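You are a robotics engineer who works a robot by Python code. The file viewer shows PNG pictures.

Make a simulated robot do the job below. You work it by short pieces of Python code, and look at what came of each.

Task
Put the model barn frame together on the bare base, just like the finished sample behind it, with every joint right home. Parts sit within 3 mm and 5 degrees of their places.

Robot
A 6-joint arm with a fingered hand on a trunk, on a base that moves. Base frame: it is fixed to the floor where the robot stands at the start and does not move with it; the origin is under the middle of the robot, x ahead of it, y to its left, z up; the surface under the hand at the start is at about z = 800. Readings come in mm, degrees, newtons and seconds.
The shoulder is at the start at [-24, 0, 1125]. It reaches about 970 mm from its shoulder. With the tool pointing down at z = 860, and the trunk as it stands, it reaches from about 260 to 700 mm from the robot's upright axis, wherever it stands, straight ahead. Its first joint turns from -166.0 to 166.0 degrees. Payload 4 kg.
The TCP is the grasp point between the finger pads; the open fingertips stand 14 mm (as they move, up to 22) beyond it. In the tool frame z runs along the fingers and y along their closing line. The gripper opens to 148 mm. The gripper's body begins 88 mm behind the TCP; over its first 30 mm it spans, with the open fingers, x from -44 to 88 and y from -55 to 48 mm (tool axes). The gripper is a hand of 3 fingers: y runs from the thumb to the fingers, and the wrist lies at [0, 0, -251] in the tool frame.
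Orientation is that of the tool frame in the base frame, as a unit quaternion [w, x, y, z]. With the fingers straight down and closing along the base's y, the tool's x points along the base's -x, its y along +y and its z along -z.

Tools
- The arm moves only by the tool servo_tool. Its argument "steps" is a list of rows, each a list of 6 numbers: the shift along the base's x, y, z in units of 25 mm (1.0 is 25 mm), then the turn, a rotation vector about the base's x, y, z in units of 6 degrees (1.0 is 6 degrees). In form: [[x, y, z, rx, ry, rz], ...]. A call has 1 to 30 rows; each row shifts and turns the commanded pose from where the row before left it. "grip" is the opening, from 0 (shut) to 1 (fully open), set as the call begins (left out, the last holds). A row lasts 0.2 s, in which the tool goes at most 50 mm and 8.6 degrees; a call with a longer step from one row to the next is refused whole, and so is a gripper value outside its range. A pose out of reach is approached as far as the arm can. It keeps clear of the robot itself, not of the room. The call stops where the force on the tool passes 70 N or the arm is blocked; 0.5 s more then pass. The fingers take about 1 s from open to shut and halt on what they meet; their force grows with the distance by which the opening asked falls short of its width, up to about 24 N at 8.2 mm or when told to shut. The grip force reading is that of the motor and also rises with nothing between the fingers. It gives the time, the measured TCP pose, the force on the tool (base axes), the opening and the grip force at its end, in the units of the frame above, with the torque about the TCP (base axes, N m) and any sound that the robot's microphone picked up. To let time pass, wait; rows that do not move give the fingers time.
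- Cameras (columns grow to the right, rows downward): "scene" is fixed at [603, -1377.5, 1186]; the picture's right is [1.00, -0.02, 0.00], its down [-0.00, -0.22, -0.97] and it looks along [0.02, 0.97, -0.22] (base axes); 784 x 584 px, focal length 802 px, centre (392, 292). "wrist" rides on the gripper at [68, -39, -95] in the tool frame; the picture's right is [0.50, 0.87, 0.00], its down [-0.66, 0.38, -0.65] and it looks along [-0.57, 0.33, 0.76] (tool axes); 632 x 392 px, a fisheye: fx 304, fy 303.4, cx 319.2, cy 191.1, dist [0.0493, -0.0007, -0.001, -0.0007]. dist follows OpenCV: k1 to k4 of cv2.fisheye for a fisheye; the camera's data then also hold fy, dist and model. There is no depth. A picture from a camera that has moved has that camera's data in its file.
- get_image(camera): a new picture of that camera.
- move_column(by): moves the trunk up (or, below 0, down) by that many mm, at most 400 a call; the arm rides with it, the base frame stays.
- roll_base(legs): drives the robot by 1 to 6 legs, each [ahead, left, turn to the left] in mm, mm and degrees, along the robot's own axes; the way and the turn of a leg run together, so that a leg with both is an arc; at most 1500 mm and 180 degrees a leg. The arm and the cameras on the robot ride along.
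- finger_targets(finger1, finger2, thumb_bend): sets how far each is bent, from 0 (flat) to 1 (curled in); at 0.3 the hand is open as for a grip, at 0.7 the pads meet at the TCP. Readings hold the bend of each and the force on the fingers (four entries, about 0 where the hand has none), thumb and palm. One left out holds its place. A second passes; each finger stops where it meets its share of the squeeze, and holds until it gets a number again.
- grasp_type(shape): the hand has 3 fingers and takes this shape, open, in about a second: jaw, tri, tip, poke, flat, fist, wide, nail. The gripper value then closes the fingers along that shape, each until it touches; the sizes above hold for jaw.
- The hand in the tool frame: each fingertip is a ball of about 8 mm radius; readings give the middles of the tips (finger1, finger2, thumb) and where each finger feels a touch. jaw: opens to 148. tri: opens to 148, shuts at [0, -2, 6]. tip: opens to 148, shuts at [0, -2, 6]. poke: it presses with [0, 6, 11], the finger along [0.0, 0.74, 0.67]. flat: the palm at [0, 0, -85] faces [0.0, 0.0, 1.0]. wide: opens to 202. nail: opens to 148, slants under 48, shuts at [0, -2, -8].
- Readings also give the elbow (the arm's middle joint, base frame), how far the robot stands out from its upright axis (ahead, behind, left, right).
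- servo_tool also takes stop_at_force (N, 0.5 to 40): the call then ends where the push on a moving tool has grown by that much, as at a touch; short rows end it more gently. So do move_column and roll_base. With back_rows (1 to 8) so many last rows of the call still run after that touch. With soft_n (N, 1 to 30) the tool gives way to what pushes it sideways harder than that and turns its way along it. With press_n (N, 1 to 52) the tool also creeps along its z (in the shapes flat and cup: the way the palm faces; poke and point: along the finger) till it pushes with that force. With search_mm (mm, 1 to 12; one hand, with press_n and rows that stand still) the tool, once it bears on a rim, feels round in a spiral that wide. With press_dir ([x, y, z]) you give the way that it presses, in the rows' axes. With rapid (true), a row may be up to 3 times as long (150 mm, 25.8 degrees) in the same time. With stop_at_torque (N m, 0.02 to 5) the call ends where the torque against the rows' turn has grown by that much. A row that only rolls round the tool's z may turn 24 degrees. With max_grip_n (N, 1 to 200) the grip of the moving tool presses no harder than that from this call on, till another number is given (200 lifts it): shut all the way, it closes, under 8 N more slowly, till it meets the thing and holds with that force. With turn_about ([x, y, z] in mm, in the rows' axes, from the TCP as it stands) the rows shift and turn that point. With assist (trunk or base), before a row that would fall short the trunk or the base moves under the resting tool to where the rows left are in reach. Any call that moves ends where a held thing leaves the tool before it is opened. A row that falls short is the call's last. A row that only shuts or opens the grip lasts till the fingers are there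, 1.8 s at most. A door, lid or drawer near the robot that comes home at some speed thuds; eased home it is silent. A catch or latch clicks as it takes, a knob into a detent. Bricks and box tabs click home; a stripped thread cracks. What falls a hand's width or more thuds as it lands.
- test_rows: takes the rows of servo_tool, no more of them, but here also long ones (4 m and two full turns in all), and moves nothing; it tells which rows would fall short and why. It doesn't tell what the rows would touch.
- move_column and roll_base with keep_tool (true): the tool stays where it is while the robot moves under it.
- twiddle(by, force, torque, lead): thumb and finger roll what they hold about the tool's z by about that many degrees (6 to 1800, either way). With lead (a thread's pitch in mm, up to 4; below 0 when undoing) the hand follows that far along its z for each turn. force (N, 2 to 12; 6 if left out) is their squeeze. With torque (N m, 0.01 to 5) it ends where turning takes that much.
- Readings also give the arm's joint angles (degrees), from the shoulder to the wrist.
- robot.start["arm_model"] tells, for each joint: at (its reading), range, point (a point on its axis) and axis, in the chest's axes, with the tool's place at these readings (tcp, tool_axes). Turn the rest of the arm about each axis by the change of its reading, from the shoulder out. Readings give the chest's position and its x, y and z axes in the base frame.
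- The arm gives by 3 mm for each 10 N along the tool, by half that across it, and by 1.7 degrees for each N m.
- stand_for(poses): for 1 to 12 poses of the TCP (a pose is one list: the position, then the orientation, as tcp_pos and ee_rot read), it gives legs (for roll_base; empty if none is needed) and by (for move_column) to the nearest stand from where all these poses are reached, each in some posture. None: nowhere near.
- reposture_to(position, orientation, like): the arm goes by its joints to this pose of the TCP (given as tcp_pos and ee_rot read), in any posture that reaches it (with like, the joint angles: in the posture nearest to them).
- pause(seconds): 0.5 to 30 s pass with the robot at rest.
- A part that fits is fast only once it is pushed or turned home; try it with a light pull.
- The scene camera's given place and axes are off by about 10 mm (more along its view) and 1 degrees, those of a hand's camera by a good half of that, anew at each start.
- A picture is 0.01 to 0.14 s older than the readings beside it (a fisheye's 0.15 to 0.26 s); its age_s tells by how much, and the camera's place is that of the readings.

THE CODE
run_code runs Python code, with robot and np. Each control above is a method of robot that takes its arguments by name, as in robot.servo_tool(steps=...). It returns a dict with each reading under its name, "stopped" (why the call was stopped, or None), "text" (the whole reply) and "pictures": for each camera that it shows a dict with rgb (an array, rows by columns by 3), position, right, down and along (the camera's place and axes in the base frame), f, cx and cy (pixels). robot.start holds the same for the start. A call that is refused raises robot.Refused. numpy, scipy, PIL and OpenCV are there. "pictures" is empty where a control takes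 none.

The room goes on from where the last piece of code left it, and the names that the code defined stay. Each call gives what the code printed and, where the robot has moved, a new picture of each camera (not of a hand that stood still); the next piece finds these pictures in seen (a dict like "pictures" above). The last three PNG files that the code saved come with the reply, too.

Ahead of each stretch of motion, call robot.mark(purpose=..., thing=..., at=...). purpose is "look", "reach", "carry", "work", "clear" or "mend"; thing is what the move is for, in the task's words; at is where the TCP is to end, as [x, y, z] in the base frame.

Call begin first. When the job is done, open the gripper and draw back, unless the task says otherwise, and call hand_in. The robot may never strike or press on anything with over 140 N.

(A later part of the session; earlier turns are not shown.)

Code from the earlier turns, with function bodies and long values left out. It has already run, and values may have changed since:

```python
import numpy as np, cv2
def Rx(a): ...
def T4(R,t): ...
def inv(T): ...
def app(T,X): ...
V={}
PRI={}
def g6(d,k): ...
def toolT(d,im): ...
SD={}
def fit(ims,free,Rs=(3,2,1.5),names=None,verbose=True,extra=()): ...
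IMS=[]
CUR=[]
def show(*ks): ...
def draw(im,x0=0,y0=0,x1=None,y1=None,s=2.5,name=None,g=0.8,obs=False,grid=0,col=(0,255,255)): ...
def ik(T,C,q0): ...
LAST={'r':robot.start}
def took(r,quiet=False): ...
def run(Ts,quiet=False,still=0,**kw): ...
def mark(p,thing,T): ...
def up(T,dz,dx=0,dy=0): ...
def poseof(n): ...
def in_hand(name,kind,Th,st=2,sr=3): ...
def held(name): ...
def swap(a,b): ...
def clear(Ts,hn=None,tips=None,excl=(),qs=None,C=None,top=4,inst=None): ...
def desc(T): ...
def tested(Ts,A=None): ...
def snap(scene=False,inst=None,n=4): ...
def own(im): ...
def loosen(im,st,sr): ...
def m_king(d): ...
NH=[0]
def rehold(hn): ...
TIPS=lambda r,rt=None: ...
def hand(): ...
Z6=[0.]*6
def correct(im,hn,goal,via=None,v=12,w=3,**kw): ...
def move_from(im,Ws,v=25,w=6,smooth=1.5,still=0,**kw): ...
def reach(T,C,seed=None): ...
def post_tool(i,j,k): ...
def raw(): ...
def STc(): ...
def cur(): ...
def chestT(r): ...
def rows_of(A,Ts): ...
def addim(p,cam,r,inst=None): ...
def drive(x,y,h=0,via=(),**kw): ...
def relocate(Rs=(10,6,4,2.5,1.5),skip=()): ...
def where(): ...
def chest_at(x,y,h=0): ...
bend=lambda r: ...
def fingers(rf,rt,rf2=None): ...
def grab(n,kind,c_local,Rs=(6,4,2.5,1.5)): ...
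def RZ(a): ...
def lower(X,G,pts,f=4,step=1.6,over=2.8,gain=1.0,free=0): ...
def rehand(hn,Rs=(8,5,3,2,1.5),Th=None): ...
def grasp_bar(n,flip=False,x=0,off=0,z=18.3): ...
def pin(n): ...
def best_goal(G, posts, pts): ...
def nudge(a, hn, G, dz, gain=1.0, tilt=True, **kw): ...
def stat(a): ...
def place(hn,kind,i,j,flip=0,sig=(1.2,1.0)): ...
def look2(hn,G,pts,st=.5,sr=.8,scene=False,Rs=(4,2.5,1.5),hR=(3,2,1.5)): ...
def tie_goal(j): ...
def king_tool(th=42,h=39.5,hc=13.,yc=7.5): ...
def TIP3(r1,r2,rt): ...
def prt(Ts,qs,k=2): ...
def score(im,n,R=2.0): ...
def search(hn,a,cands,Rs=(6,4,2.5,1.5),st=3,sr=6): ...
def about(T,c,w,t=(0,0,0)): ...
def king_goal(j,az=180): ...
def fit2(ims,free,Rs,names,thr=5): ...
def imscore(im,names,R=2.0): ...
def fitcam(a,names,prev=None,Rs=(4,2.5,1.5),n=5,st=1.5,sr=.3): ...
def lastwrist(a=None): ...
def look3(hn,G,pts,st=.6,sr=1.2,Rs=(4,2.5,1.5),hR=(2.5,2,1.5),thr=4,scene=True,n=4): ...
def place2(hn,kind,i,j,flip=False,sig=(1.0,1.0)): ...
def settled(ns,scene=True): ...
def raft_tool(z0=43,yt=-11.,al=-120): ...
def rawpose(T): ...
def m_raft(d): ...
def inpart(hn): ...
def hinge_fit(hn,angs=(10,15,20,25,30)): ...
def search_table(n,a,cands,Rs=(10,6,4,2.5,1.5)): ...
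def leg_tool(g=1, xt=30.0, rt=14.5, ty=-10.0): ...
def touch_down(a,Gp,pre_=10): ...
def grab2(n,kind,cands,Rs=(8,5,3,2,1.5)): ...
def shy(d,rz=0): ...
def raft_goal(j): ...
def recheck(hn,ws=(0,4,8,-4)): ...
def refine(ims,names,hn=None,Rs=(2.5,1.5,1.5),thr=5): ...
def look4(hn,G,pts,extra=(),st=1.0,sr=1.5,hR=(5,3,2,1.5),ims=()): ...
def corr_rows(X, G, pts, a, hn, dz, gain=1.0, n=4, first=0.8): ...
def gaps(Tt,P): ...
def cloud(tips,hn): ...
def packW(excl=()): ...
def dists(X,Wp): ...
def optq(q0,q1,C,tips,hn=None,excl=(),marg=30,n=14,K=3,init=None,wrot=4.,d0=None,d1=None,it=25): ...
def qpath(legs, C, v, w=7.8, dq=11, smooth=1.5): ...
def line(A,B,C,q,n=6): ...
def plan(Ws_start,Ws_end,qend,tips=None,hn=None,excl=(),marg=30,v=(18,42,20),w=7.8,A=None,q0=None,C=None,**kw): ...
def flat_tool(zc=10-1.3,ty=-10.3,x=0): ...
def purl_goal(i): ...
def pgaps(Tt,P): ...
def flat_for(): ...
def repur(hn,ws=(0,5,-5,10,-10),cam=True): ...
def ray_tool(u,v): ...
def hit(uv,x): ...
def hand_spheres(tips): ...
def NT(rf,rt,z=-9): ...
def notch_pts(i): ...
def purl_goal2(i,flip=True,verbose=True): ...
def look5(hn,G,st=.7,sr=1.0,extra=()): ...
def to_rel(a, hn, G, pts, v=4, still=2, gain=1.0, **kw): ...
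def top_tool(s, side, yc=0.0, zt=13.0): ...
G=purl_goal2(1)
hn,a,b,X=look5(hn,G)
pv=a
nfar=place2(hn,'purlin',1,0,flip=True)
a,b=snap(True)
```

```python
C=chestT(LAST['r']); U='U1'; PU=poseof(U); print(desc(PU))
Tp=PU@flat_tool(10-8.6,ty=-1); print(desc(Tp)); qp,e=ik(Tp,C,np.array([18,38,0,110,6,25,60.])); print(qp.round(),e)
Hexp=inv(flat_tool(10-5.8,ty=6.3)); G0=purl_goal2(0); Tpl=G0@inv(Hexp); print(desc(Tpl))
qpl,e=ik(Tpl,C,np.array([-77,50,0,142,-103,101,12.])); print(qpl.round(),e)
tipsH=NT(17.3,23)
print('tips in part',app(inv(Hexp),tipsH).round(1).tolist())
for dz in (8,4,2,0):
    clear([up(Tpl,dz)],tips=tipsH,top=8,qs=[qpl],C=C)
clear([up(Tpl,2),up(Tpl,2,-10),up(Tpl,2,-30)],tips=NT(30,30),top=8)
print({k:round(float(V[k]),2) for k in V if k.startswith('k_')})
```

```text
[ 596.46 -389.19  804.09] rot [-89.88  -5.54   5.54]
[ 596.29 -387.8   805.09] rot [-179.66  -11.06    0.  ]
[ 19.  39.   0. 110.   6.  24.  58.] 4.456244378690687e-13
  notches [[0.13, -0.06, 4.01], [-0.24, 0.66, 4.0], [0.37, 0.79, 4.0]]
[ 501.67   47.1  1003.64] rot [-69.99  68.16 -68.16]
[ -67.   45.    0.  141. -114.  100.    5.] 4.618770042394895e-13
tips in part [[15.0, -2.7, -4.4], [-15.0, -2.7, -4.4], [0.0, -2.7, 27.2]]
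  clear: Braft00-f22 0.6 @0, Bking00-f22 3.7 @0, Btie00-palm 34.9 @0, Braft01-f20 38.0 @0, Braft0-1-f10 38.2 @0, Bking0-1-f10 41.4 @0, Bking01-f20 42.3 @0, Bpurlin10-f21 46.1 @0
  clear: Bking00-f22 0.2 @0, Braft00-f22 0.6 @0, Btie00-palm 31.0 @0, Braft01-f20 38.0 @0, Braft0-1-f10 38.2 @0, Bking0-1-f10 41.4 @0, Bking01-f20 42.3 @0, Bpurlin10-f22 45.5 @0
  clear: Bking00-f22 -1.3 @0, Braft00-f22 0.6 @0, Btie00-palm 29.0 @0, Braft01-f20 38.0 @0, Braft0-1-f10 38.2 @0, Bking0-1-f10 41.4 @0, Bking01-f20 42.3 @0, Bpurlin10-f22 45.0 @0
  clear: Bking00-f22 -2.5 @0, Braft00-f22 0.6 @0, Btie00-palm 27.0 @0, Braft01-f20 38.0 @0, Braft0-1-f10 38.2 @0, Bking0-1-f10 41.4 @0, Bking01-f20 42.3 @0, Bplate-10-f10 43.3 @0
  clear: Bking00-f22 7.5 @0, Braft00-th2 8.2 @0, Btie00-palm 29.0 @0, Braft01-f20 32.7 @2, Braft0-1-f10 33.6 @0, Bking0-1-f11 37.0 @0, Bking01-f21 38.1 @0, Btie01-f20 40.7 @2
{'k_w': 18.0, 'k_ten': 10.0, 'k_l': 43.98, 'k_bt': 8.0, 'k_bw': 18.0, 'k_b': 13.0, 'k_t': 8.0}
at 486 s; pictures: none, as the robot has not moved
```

```python
A=cur(); Th=up(Tp,42)
Ts,qs,c=plan(up(A,50),[up(Tp,90),Th],qp,tips=NT(31,31),marg=40,v=(16,45,24))
ok=tested(Ts); print(np.array([t[:3,3] for t in Ts[::2]]).round().astype(int).tolist())
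if ok and c>8:
    r=took(robot.servo_tool(steps=rows_of(A,Ts[:3])))
    mark('reach','purlin',Tp)
    r=run(Ts[3:],still=2,grip=46/148); hand(); print(desc(inv(Th)@cur()))
```

```text
cost 15320 ends 42.2 86.8
  rows 20 min [-42.  14.   0.  97. -10.  29.  46.] max [ 20.  34.   0. 112.   5.  55.  59.] end [ 20.  34.   0. 111.   5.  29.  59.]
  clear: Braft00-th1 35.5 @2, Bpurlin10-f22 36.5 @0, Braft01-th1 38.7 @0, U1-th2 39.6 @17, Bking00-th1 45.5 @0, Braft0-1-th1 46.4 @7
  test: every row is in reach
[[549, 101, 990], [549, 101, 1019], [570, 81, 1039], [602, 16, 1043], [606, -69, 1034], [599, -152, 1011], [600, -231, 976], [605, -307, 936], [598, -378, 896], [596, -388, 855]]
t 486.7 stop None tcp [548.9, 101.7, 1019.1] F [0.5, -0.5, -0.6] Tq [-0.03, 0.02, 0.02] grip 30.9 0.0
t 490.7 stop None tcp [594.8, -389.3, 849.8] F [-0.1, -0.1, 1.2] Tq [0.03, -0.03, -0.04] grip 47.3 0.0
  bend [0.62, 0.61, 0.5] forces [0.0, 0.1, 0.0, 0.0, 0.1, 0.0] tips [[27.6, 14.8, -8.1], [-27.2, 16.2, -8.8], [0.1, -30.9, -7.9]] touch None
[-1.83  1.35 -2.65] rot [ 0.14 -0.33  0.05]
at 491 s; pictures: scene, wrist
```

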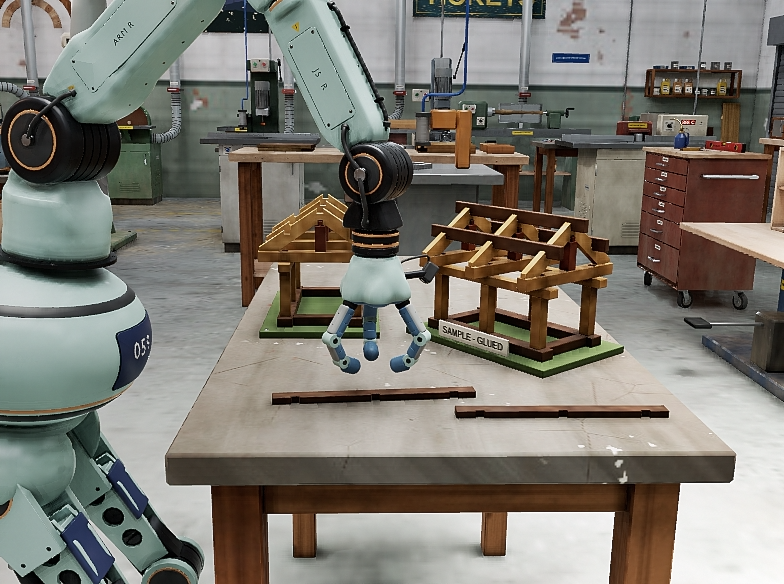

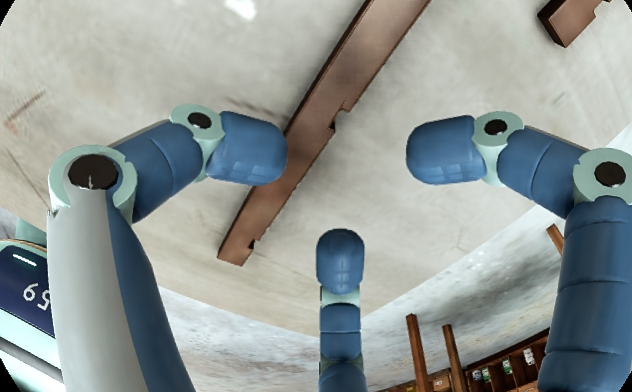

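```python
a,b=snap(True); draw(a,0,0,632,392,1.6,'d1.png')
print([ (k,PRI[k]) for k in PRI if k.startswith('U1.')], [ (k,PRI[k]) for k in PRI if k.startswith('im%d.'%a['id'])])
```

```text
(n, a, cands, Rs=(10, 6, 4, 2.5, 1.5))
[('U1.x', (np.float64(596.3175084986412), 30)), ('U1.y', (np.float64(-380.4044579400668), 30)), ('U1.a', (np.float64(7.090474177001804), 15))] [('im289.0', (0.0, 0.7)), ('im289.1', (0.0, 0.7)), ('im289.2', (0.0, 0.7)), ('im289.3', (0.0, 0.2)), ('im289.4', (0.0, 0.2)), ('im289.5', (0.0, 0.2))]
at 491 s; pictures: d1.png
```

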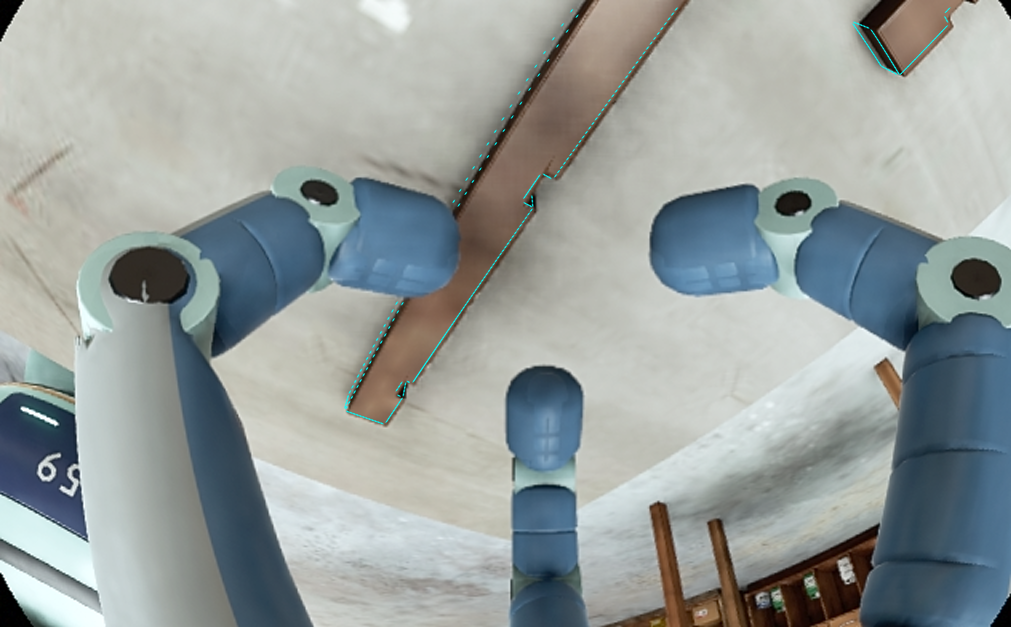

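```python
loosen(a,1.2,.3); k='im%d'%a['id']
fit([a,b],lambda q:q.split('.')[0] in('U1',k),Rs=(5,3,2,1.5),names=['U1','U2']); show('U1',k)
PU=poseof('U1'); Tp=PU@flat_tool(3.0,ty=-1); print(desc(Tp))
mark('reach','purlin',Tp)
r=move_from(a,[up(Tp,14),Tp],v=12,still=0)
r=took(robot.servo_tool(steps=[Z6]*8,press_n=3)); hand()
a=snap(); loosen(a,1.2,.3); k='im%d'%a['id']; fit([a],own(a),Rs=(4,2.5,1.5),names=['U1']); Tt=toolT(V,a); print(desc(inv(PU)@Tt), app(inv(PU)@Tt,LAST['r']['fingertips']).round(1).tolist())
```

```text
n 792 med 0.133 step 0.001
U1.x=595.18(0.12)  U1.y=-379.14(0.18)  U1.a=7.07(0.08)  im289.0=-0.74(0.14)  im289.1=-1.29(0.26)  im289.2=1.48(0.16)  im289.3=-0.09(0.22)  im289.4=0.06(0.08)  im289.5=-0.03(0.08)
[ 596.04 -386.09  805.09] rot [-179.66  -11.1     0.  ]
t 492.2 stop None tcp [597.1, -385.6, 806.6] F [0.1, 0.0, 0.5] Tq [-0.01, 0.01, 0.02] grip 47.3 0.1
t 494.1 stop None tcp [596.8, -386.9, 799.3] F [-0.8, 0.6, 2.8] Tq [-0.05, 0.04, 0.0] grip 47.8 0.0
  bend [0.62, 0.61, 0.5] forces [0.9, 2.5, 0.0, 0.0, 0.0, 0.1] tips [[27.6, 14.8, -8.1], [-27.5, 15.1, -8.4], [0.1, -30.9, -7.9]] touch [[22.0, 14.6, -0.4], [-23.0, 12.7, -0.1], None]
n 236 med 0.171 step 0.016
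[1.87 4.63 3.95] rot [-89.94   0.12   0.06] [[29.4, -3.5, -10.9], [-25.7, -3.7, -11.1], [2.0, -3.3, 34.8]]
at 494 s; pictures: scene, wrist
```

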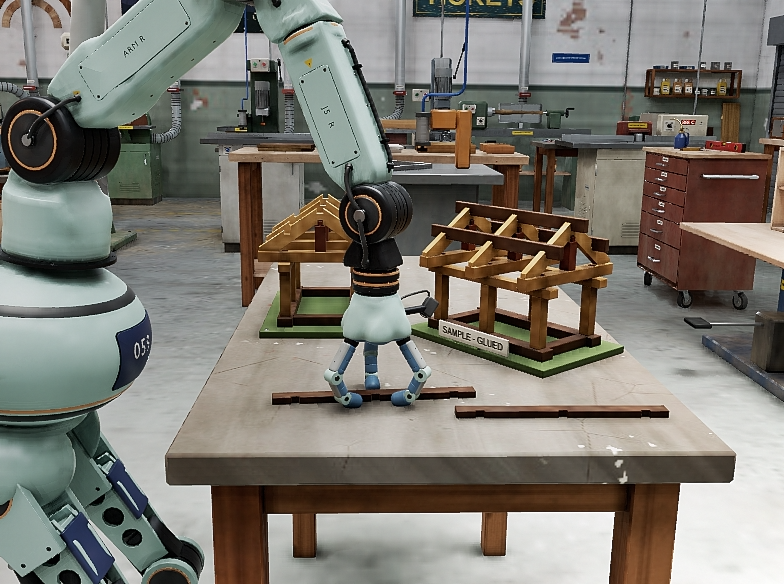

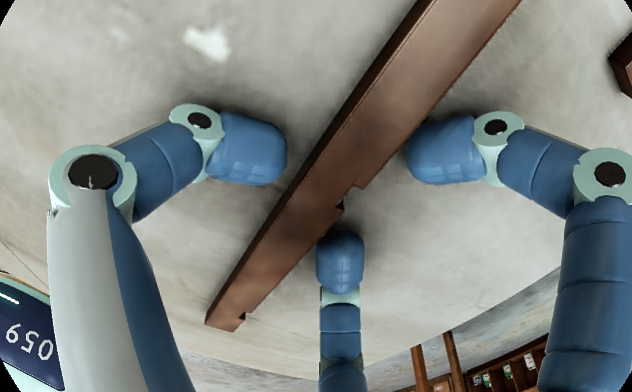

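```python
d=-PU[:3,0]*2.1
r=took(robot.servo_tool(steps=[list(np.r_[d/25/2,0,0,0])]*2+[Z6]*2,press_n=2)); hand()
a=snap(); loosen(a,1.2,.3); fit([a],own(a),Rs=(4,2.5,1.5),names=['U1']); Tt=toolT(V,a); print(desc(inv(PU)@Tt), app(inv(PU)@Tt,LAST['r']['fingertips']).round(1).tolist())
draw(a,180,80,480,350,3.4,'d1.png')
```

```text
t 495.2 stop None tcp [595.5, -385.7, 799.6] F [0.9, 0.1, 2.7] Tq [-0.07, 0.02, 0.0] grip 48.0 0.0
  bend [0.61, 0.62, 0.5] forces [0.8, 1.5, 0.0, 0.0, 0.0, 0.0] tips [[27.3, 16.0, -7.9], [-26.2, 15.5, -7.7], [0.1, -30.9, -7.9]] touch [[23.3, 13.6, 0.5], [-23.1, 12.5, 0.7], None]
n 247 med 0.152 step 0.003
[-1.25  5.28  3.86] rot [-89.96   0.23  -0.3 ] [[26.0, -2.8, -12.1], [-27.5, -2.3, -11.7], [-1.2, -2.6, 34.8]]
at 495 s; pictures: scene, wrist, d1.png
```

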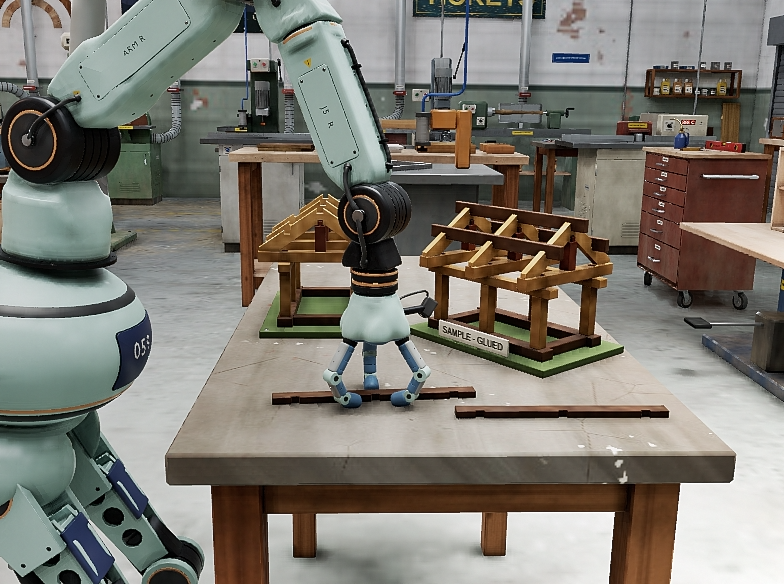

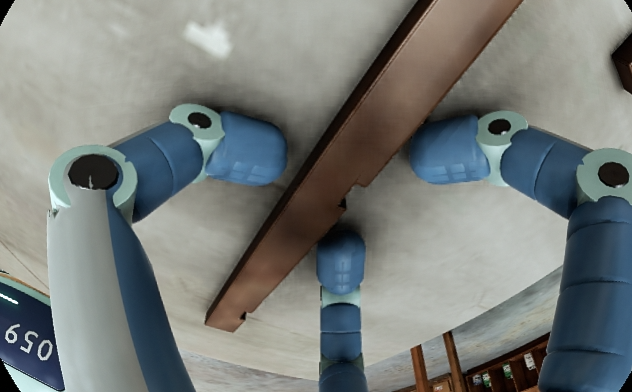

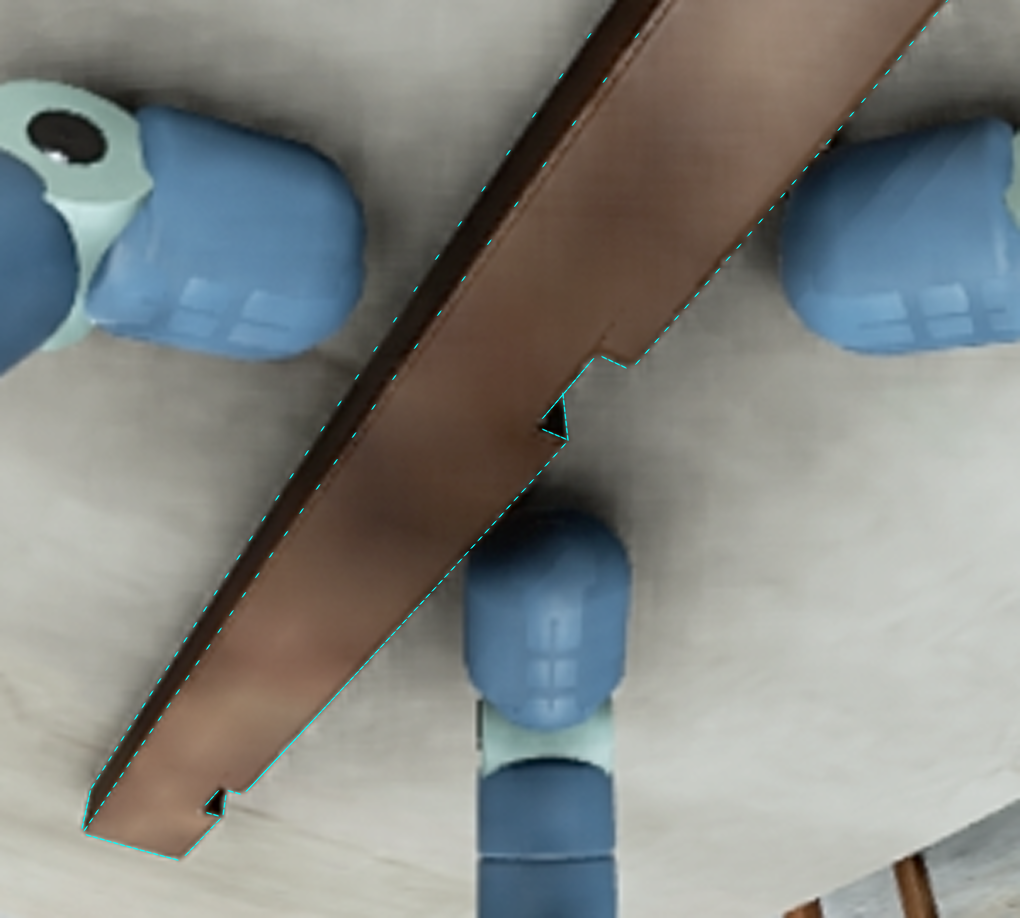

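```python
ws=[im for im in IMS if im['cam']=='wrist'][-2:]
for w in ws:
    loosen(w,1.2,.15); fit([w],own(w),Rs=(3,2,1.5,1.5),names=['U1'],verbose=False); print(w['id'],desc(inv(PU)@toolT(V,w)),g6(V,'im%d'%w['id']).round(2),[round(float(SD['im%d.%d'%(w['id'],i)]),2) for i in range(6)], 'raw',desc(inv(PU)@w['tool']) if isinstance(w['tool'],np.ndarray) else '')
draw(ws[0],320,170,380,230,15,'d1.png'); draw(ws[1],320,170,380,230,15,'d2.png')
```

```text
291 [0.08 4.82 3.86] rot [-89.88   0.21  -0.21] [-1.41 -1.91 -0.85 -0.01  0.02 -0.11] [0.16, 0.11, 0.19, 0.15, 0.07, 0.04] raw [0.73 5.15 2.47] rot [-89.87   0.26  -0.13]
292 [-1.3   5.36  3.82] rot [-89.98   0.22  -0.26] [-0.98 -0.85  1.24  0.    0.11 -0.03] [0.16, 0.1, 0.19, 0.15, 0.07, 0.04] raw [-1.09  3.61  3.48] rot [-89.99   0.14  -0.17]
at 495 s; pictures: d1.png, d2.png
```

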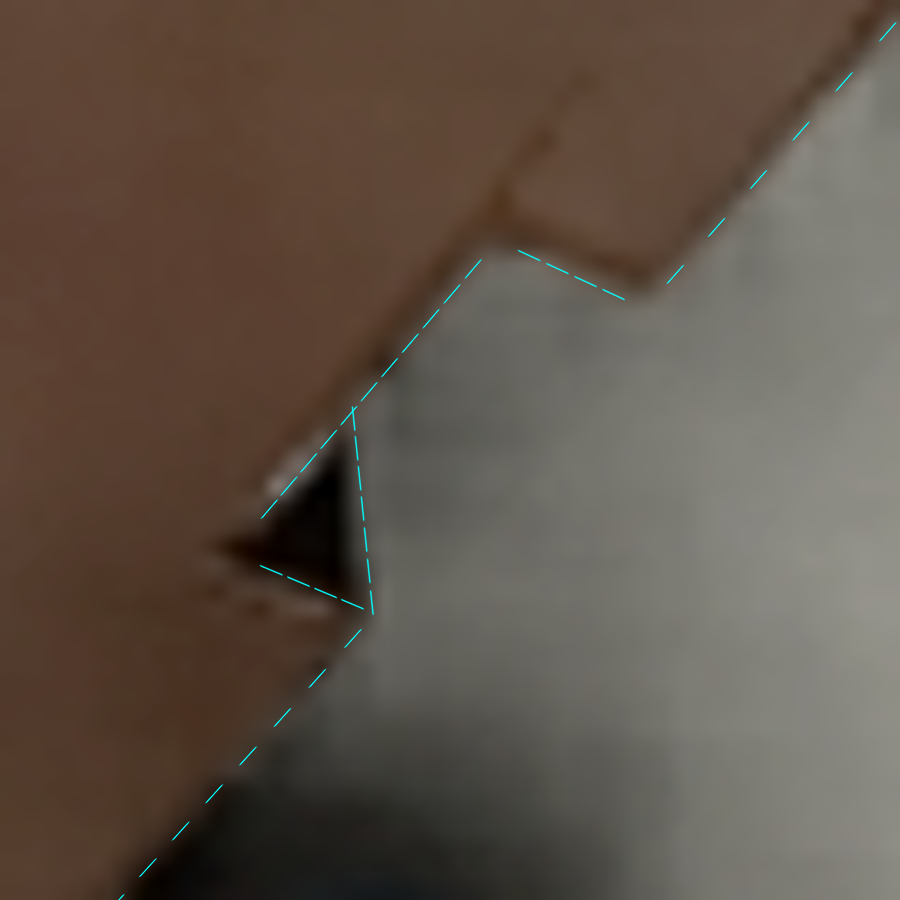

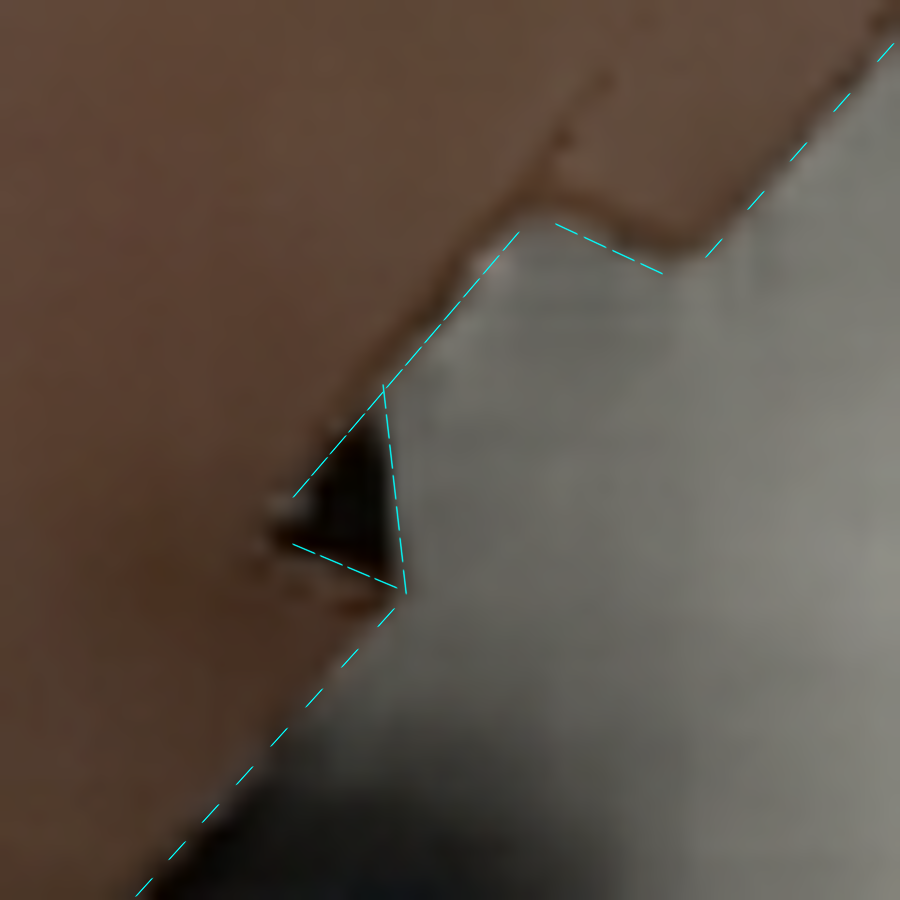

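```python
d=PU[:3,0]*1.7
r=took(robot.servo_tool(steps=[list(np.r_[d/25,0,0,0])]+[Z6]*9,press_n=2,grip=23.6/148,max_grip_n=9)); hand()
a=snap(); NH[0]+=1; hn='U1h%d_'%NH[0]; in_hand(hn,'purlin',Hexp); swap('U1',hn); a['inst']=list(CUR)
H=search(hn,a,[T4(np.eye(3),[dx,dy,dz])@Hexp for dx in (-1,1) for dy in (0,-1.5) for dz in (0,1.5)],Rs=(6,4,2.5,1.5)); inpart(hn); print(desc(inv(Hexp)@H), desc(inv(H)))
draw(a,180,80,480,350,3.4,'d1.png')
```

```text
t 497.7 stop None tcp [597.1, -385.8, 799.7] F [0.3, -0.5, 1.3] Tq [0.02, 0.05, 0.01] grip 25.6 6.4
  bend [0.71, 0.71, 0.55] forces [3.5, 3.7, 0.0, 0.0, 7.3, 0.1] tips [[15.2, 10.0, -9.6], [-15.4, 9.2, -9.1], [-0.6, -21.6, -9.1]] touch [[13.6, 2.8, -5.6], [-14.2, 3.1, -6.2], [0.6, -17.1, -8.9]]
  scores [151, 150, 150, 150, 150, 150, 149, 135]
n 187 med 0.141 step 0.004
  tips in part [[13.4, -4.1, -6.5], [-17.2, -3.4, -5.8], [-2.4, -2.4, 25.0]] touch [[11.9, 0.1, 0.5], [-15.9, -0.3, 0.2], [-1.2, -2.3, 20.5]]
[1.75 0.51 0.88] rot [2.18 0.07 0.3 ] [-1.72  5.92  3.1 ] rot [-92.18   0.18  -0.29]
at 498 s; pictures: scene, wrist, d1.png
```

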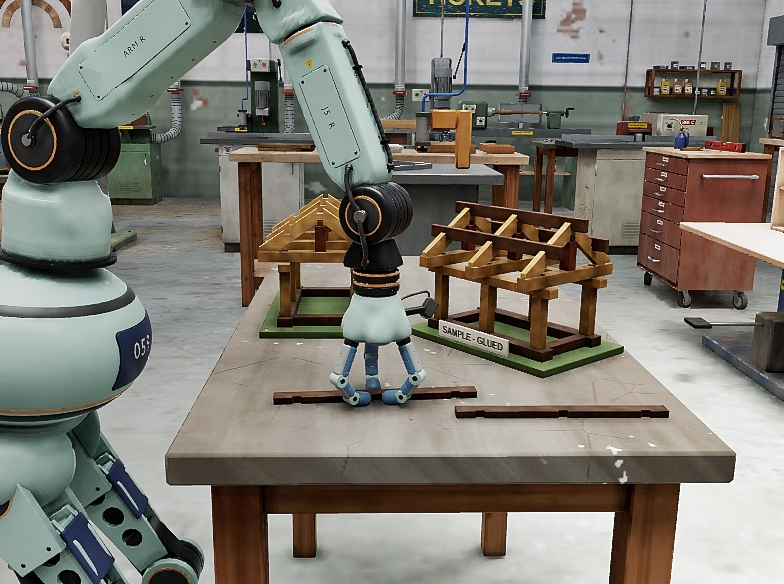

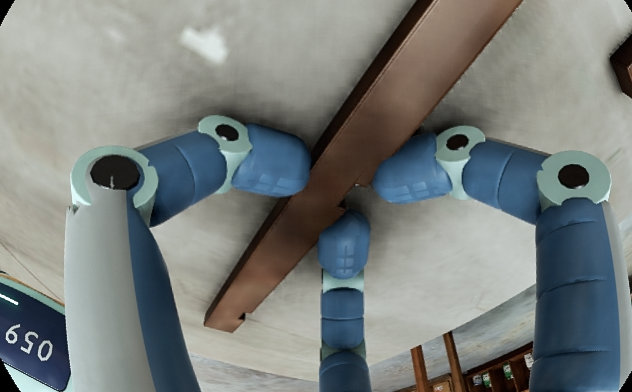

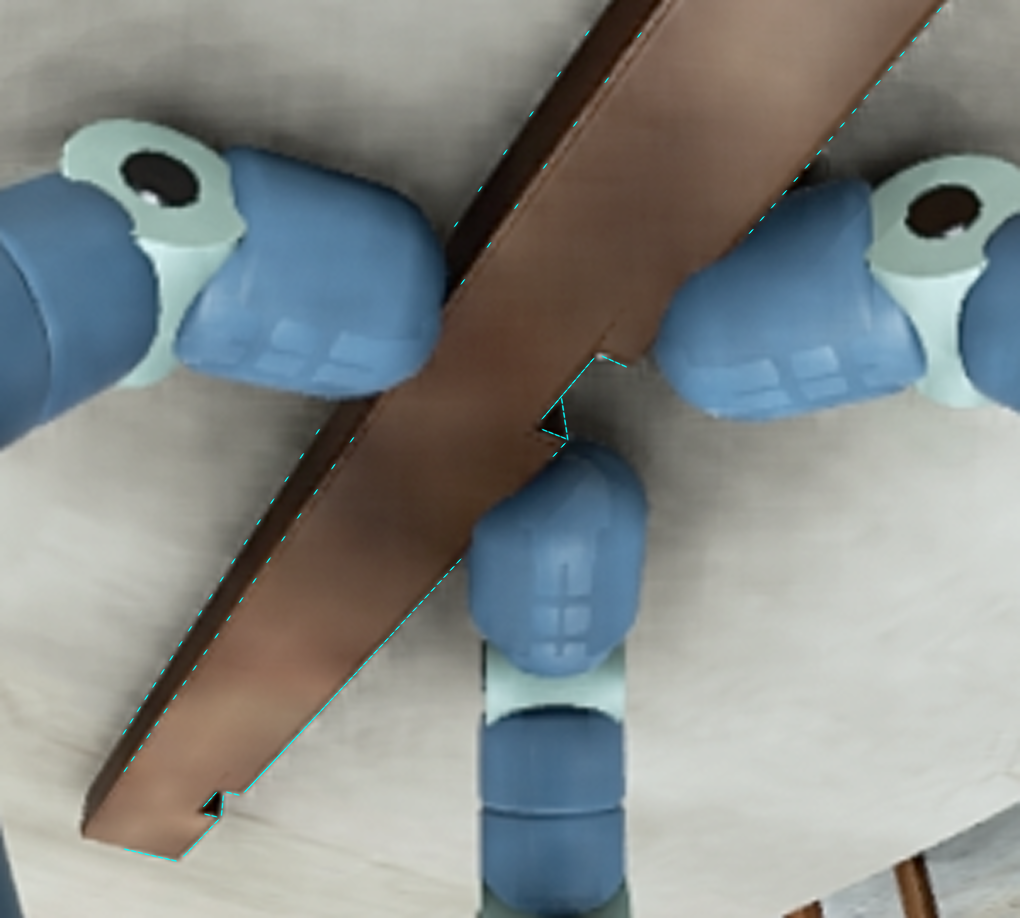

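```python
mark('mend','purlin',cur())
Pn=toolT(V,a)@held(hn)
d=PU[:3,0]*2.0
r=took(robot.servo_tool(steps=[Z6]*3+[list(np.r_[d/25/2,0,0,0])]*2+[Z6]*2,press_n=1.5,grip=35/148)); hand()
def relfit(hn,H,st=2.,sr=1.):
    hn=rehold(hn); a=snap()
    H=search(hn,a,[T4(np.eye(3),[dx,0,0])@H for dx in (-2,-1,0,1,2)],Rs=(4,2.5,1.5),st=st,sr=sr); inpart(hn); print(desc(inv(H))); return hn,a
hn,a=relfit(hn,inv(flat_tool(3.4,ty=5.3)))
draw(a,180,80,480,350,3.4,'d1.png')
```

```text
t 499.9 stop None tcp [598.7, -385.8, 798.7] F [-0.4, -0.6, 2.7] Tq [0.0, 0.05, 0.01] grip 35.3 0.1
  bend [0.67, 0.67, 0.53] forces [0.0, 0.9, 0.1, 0.0, 1.7, 0.0] tips [[20.2, 11.9, -8.8], [-20.3, 11.3, -9.3], [0.4, -26.0, -8.6]] touch [None, [-20.3, 11.4, -2.1], [0.1, -25.5, -0.9]]
  scores [172, 171, 171, 171, 169]
n 214 med 0.145 step 0.005
  tips in part [[20.3, -2.3, -8.6], [-20.2, -2.7, -8.0], [0.5, -2.0, 29.3]] touch [None, [-20.2, 4.5, -8.1], [0.2, 5.7, 28.8]]
[0.14 6.57 3.29] rot [-90.1    0.16  -0.26]
at 500 s; pictures: scene, wrist, d1.png
```

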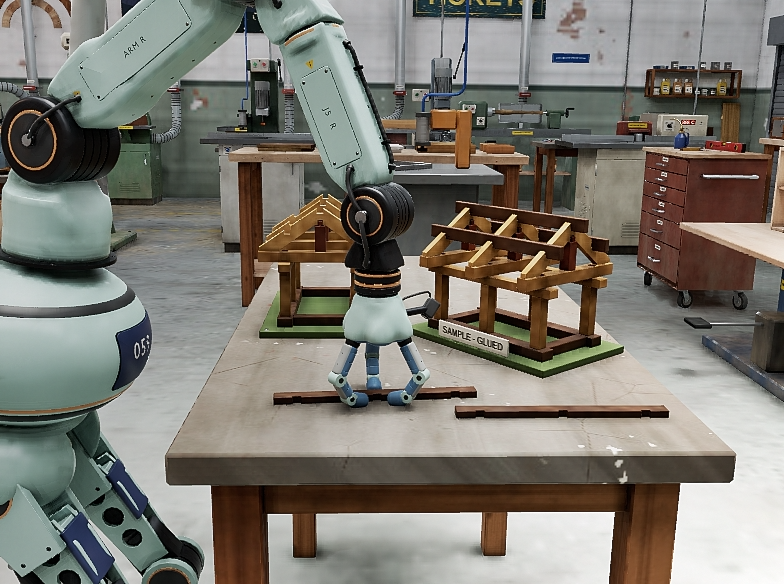

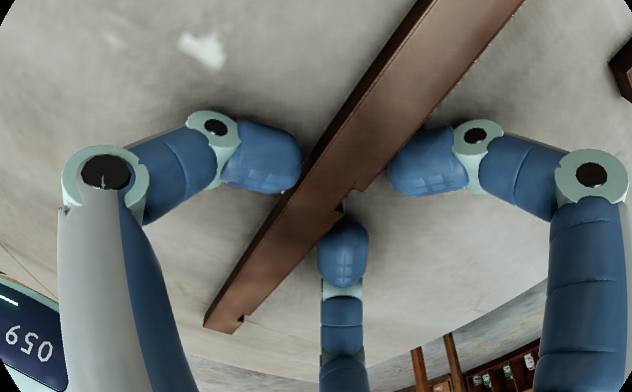

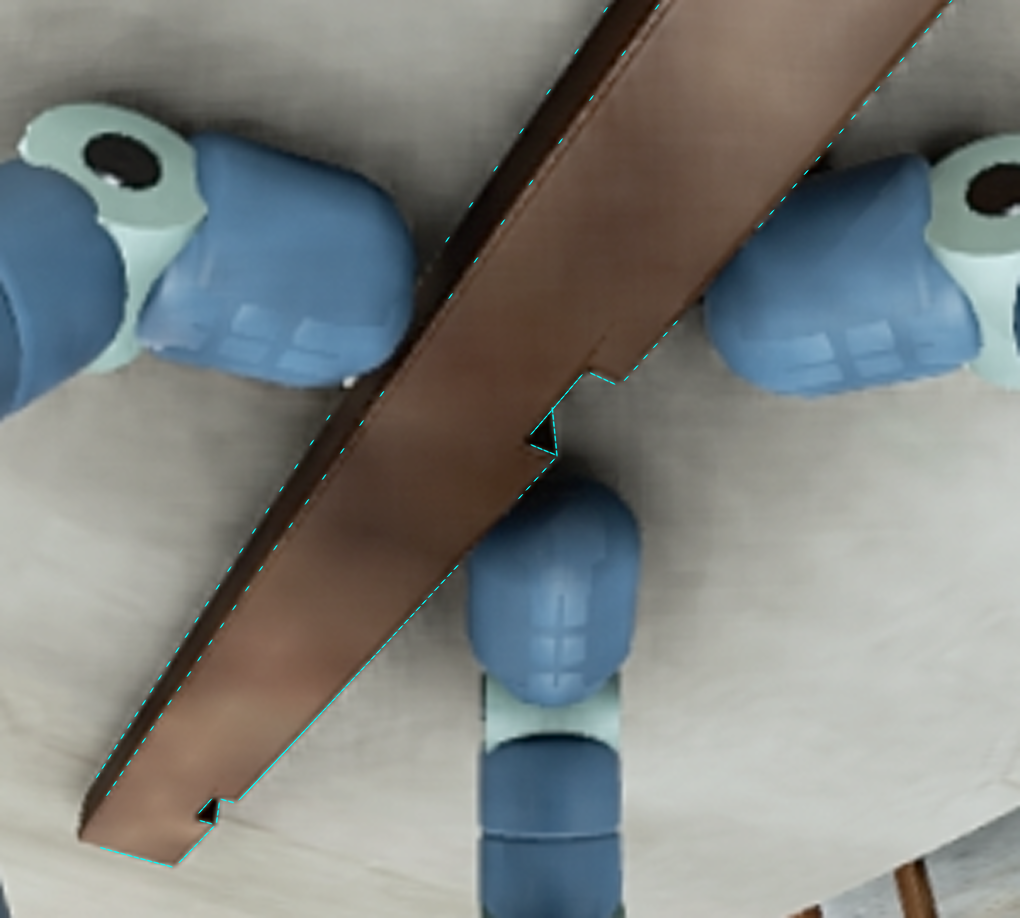

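```python
mark('reach','purlin',cur())
r=took(robot.servo_tool(steps=[Z6]*7,press_n=2,grip=23.6/148,max_grip_n=9)); hand()
hn,a=relfit(hn,held(hn),sr=3)
draw(a,180,80,480,350,3.4,'d1.png')
```

```text
t 501.8 stop None tcp [598.9, -385.5, 798.8] F [-0.1, 0.4, 2.0] Tq [0.11, -0.02, -0.01] grip 25.0 3.8
  bend [0.71, 0.71, 0.55] forces [3.1, 3.2, 0.0, 0.0, 8.8, 0.1] tips [[13.1, 11.0, -10.0], [-14.3, 10.6, -10.4], [0.2, -21.5, -7.9]] touch [[13.7, 4.3, -8.8], [-14.2, 4.8, -8.2], [-0.2, -17.2, -6.1]]
  scores [110, 110, 109, 105, 81]
n 186 med 0.3 step 0.008
  tips in part [[14.2, -4.3, -5.7], [-13.2, -4.2, -5.4], [1.2, -3.9, 26.8]] touch [[14.8, -3.5, 1.0], [-13.1, -2.3, 0.5], [0.8, -1.8, 22.6]]
[1.25 5.28 5.81] rot [-86.61   0.75  -1.12]
at 502 s; pictures: scene, wrist, d1.png
```

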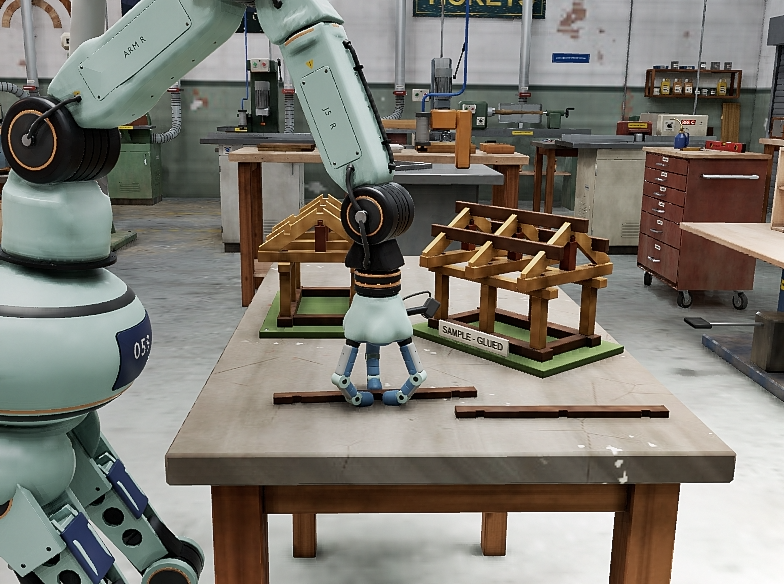

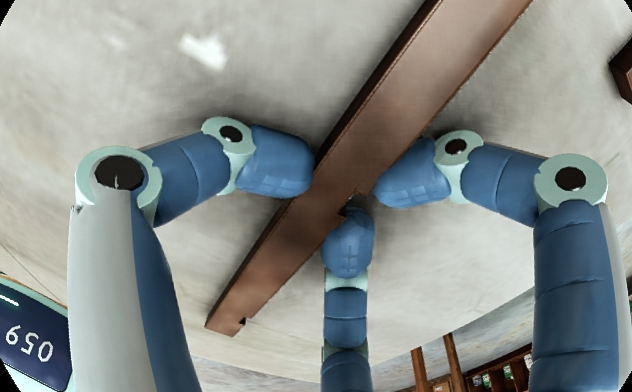

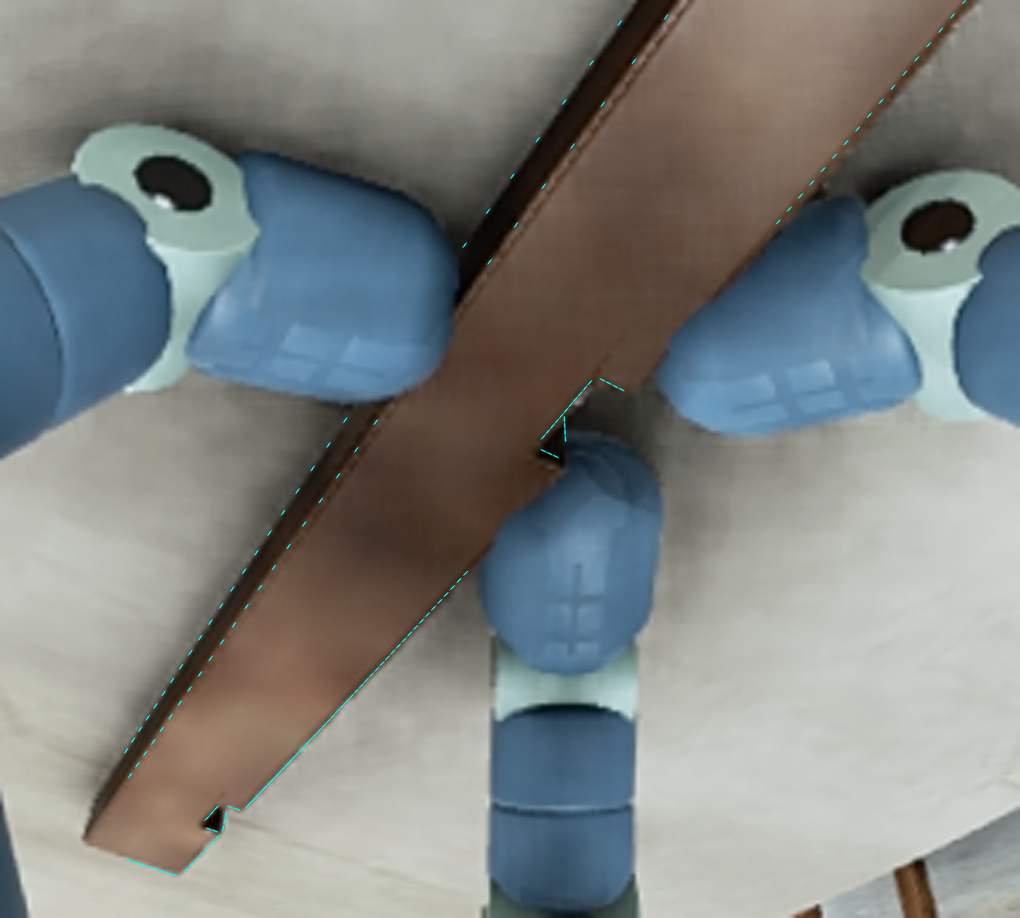

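```python
H=search(hn,a,[T4(np.eye(3),[dx,dy,0])@inv(flat_tool(3.3,ty=6.3))@T4(Rx(w),[0,0,0]) if 'Rx' in globals() else T4(np.eye(3),[dx,dy,0])@inv(flat_tool(3.3,ty=6.3)) for dx in (-1,.5) for dy in (1,2,3) for w in (0,-4,4)],Rs=(4,2.5,1.5)); inpart(hn); print(desc(inv(H)))
draw(a,180,80,480,350,3.4,'d1.png'); draw(a,310,160,400,250,10,'d2.png')
```

```text
scores [154, 153, 153, 153, 152, 152, 151, 151, 150, 149, 149, 149, 147, 147, 146, 144, 110, 109]
n 188 med 0.128 step 0.003
  tips in part [[13.5, -1.8, -6.4], [-13.9, -2.1, -6.0], [0.6, -1.7, 26.2]] touch [[14.1, -1.1, 0.4], [-13.8, -0.3, -0.1], [0.2, 0.4, 22.0]]
[0.48 7.53 5.21] rot [-86.51   0.21  -0.24]
at 502 s; pictures: d1.png, d2.png
```

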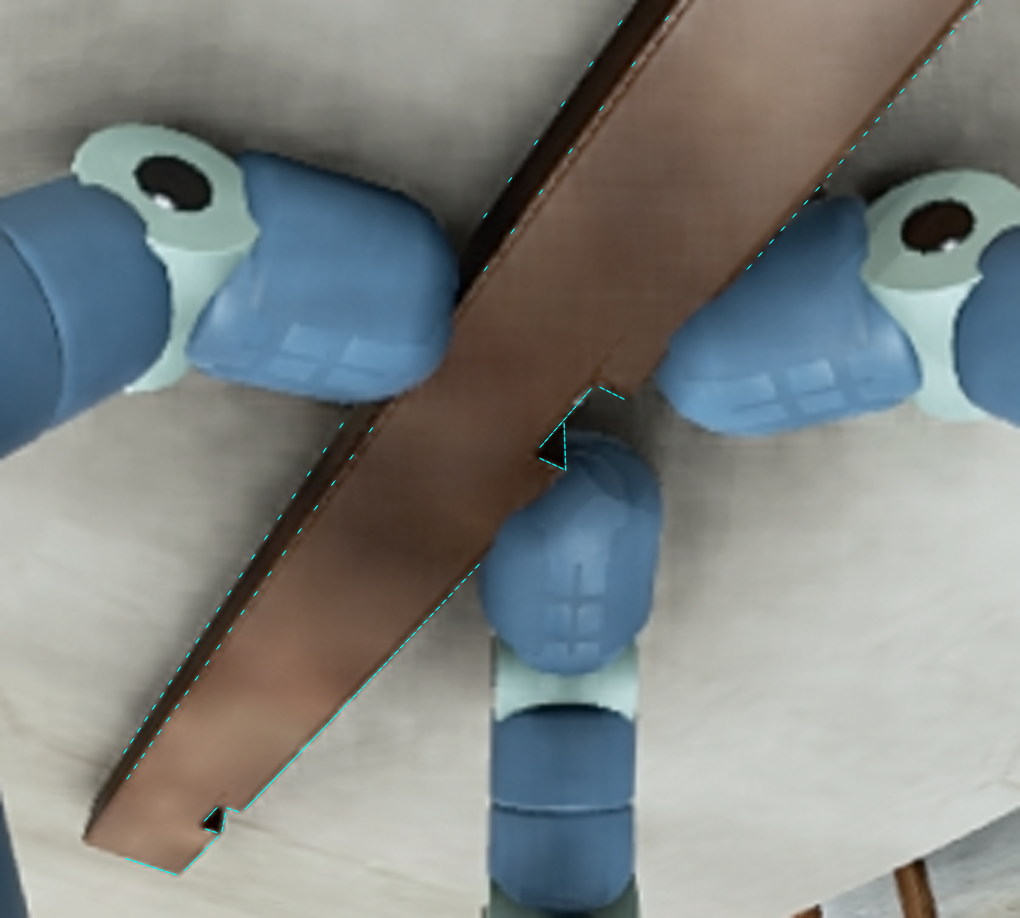

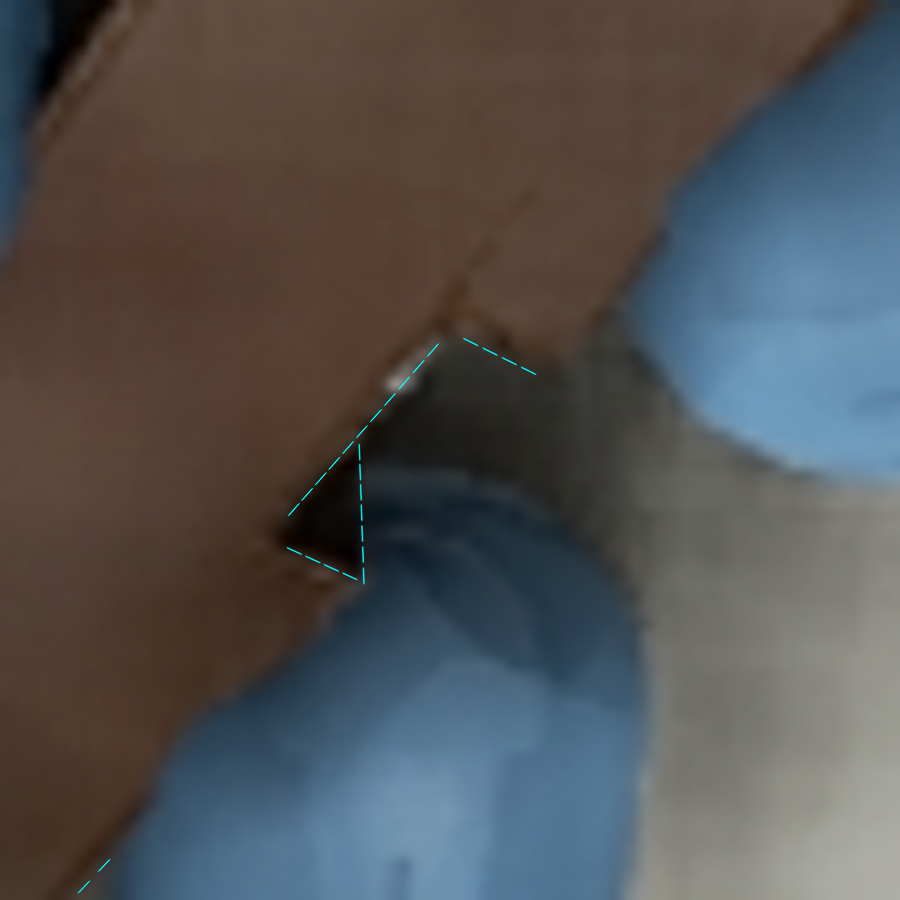

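```python
G=purl_goal2(0); mark('carry','purlin',G@inv(held(hn)))
r=took(robot.servo_tool(steps=[[0,0,d/25,0,0,0] for d in (3,6,8,8,8,8)]+[Z6]*2)); hand()
hn,a=repur(hn,cam=False); print(desc(inv(held(hn))))
draw(a,180,80,480,350,3.4,'d1.png')
```

```text
notches [[0.13, -0.06, 4.01], [-0.24, 0.66, 4.0], [0.37, 0.79, 4.0]]
t 503.6 stop None tcp [598.8, -385.8, 839.4] F [0.8, -0.3, -0.4] Tq [0.02, 0.0, 0.01] grip 24.6 2.6
  bend [0.71, 0.7, 0.55] forces [1.8, 1.6, 0.1, 0.0, 3.4, 0.1] tips [[14.9, 11.2, -8.1], [-15.2, 10.7, -9.1], [-0.1, -21.9, -8.2]] touch [[14.0, 3.4, -7.2], [-14.7, 4.0, -7.7], [-0.4, -16.3, -7.8]]
  scores [171, 170, 170, 169, 168, 167, 167, 165, 165, 122]
n 198 med 0.137 step 0.003
  tips in part [[15.2, -0.8, -6.8], [-14.9, -1.7, -6.5], [0.1, -3.2, 26.1]] touch [[14.2, -0.5, 1.0], [-14.5, -0.8, 0.3], [-0.2, -2.4, 20.6]]
  moved [0.2  0.96 0.41] rot [-0.57  0.13 -0.1 ]
[0.25 6.53 4.87] rot [-85.93   0.03  -0.26]
at 504 s; pictures: scene, wrist, d1.png
```

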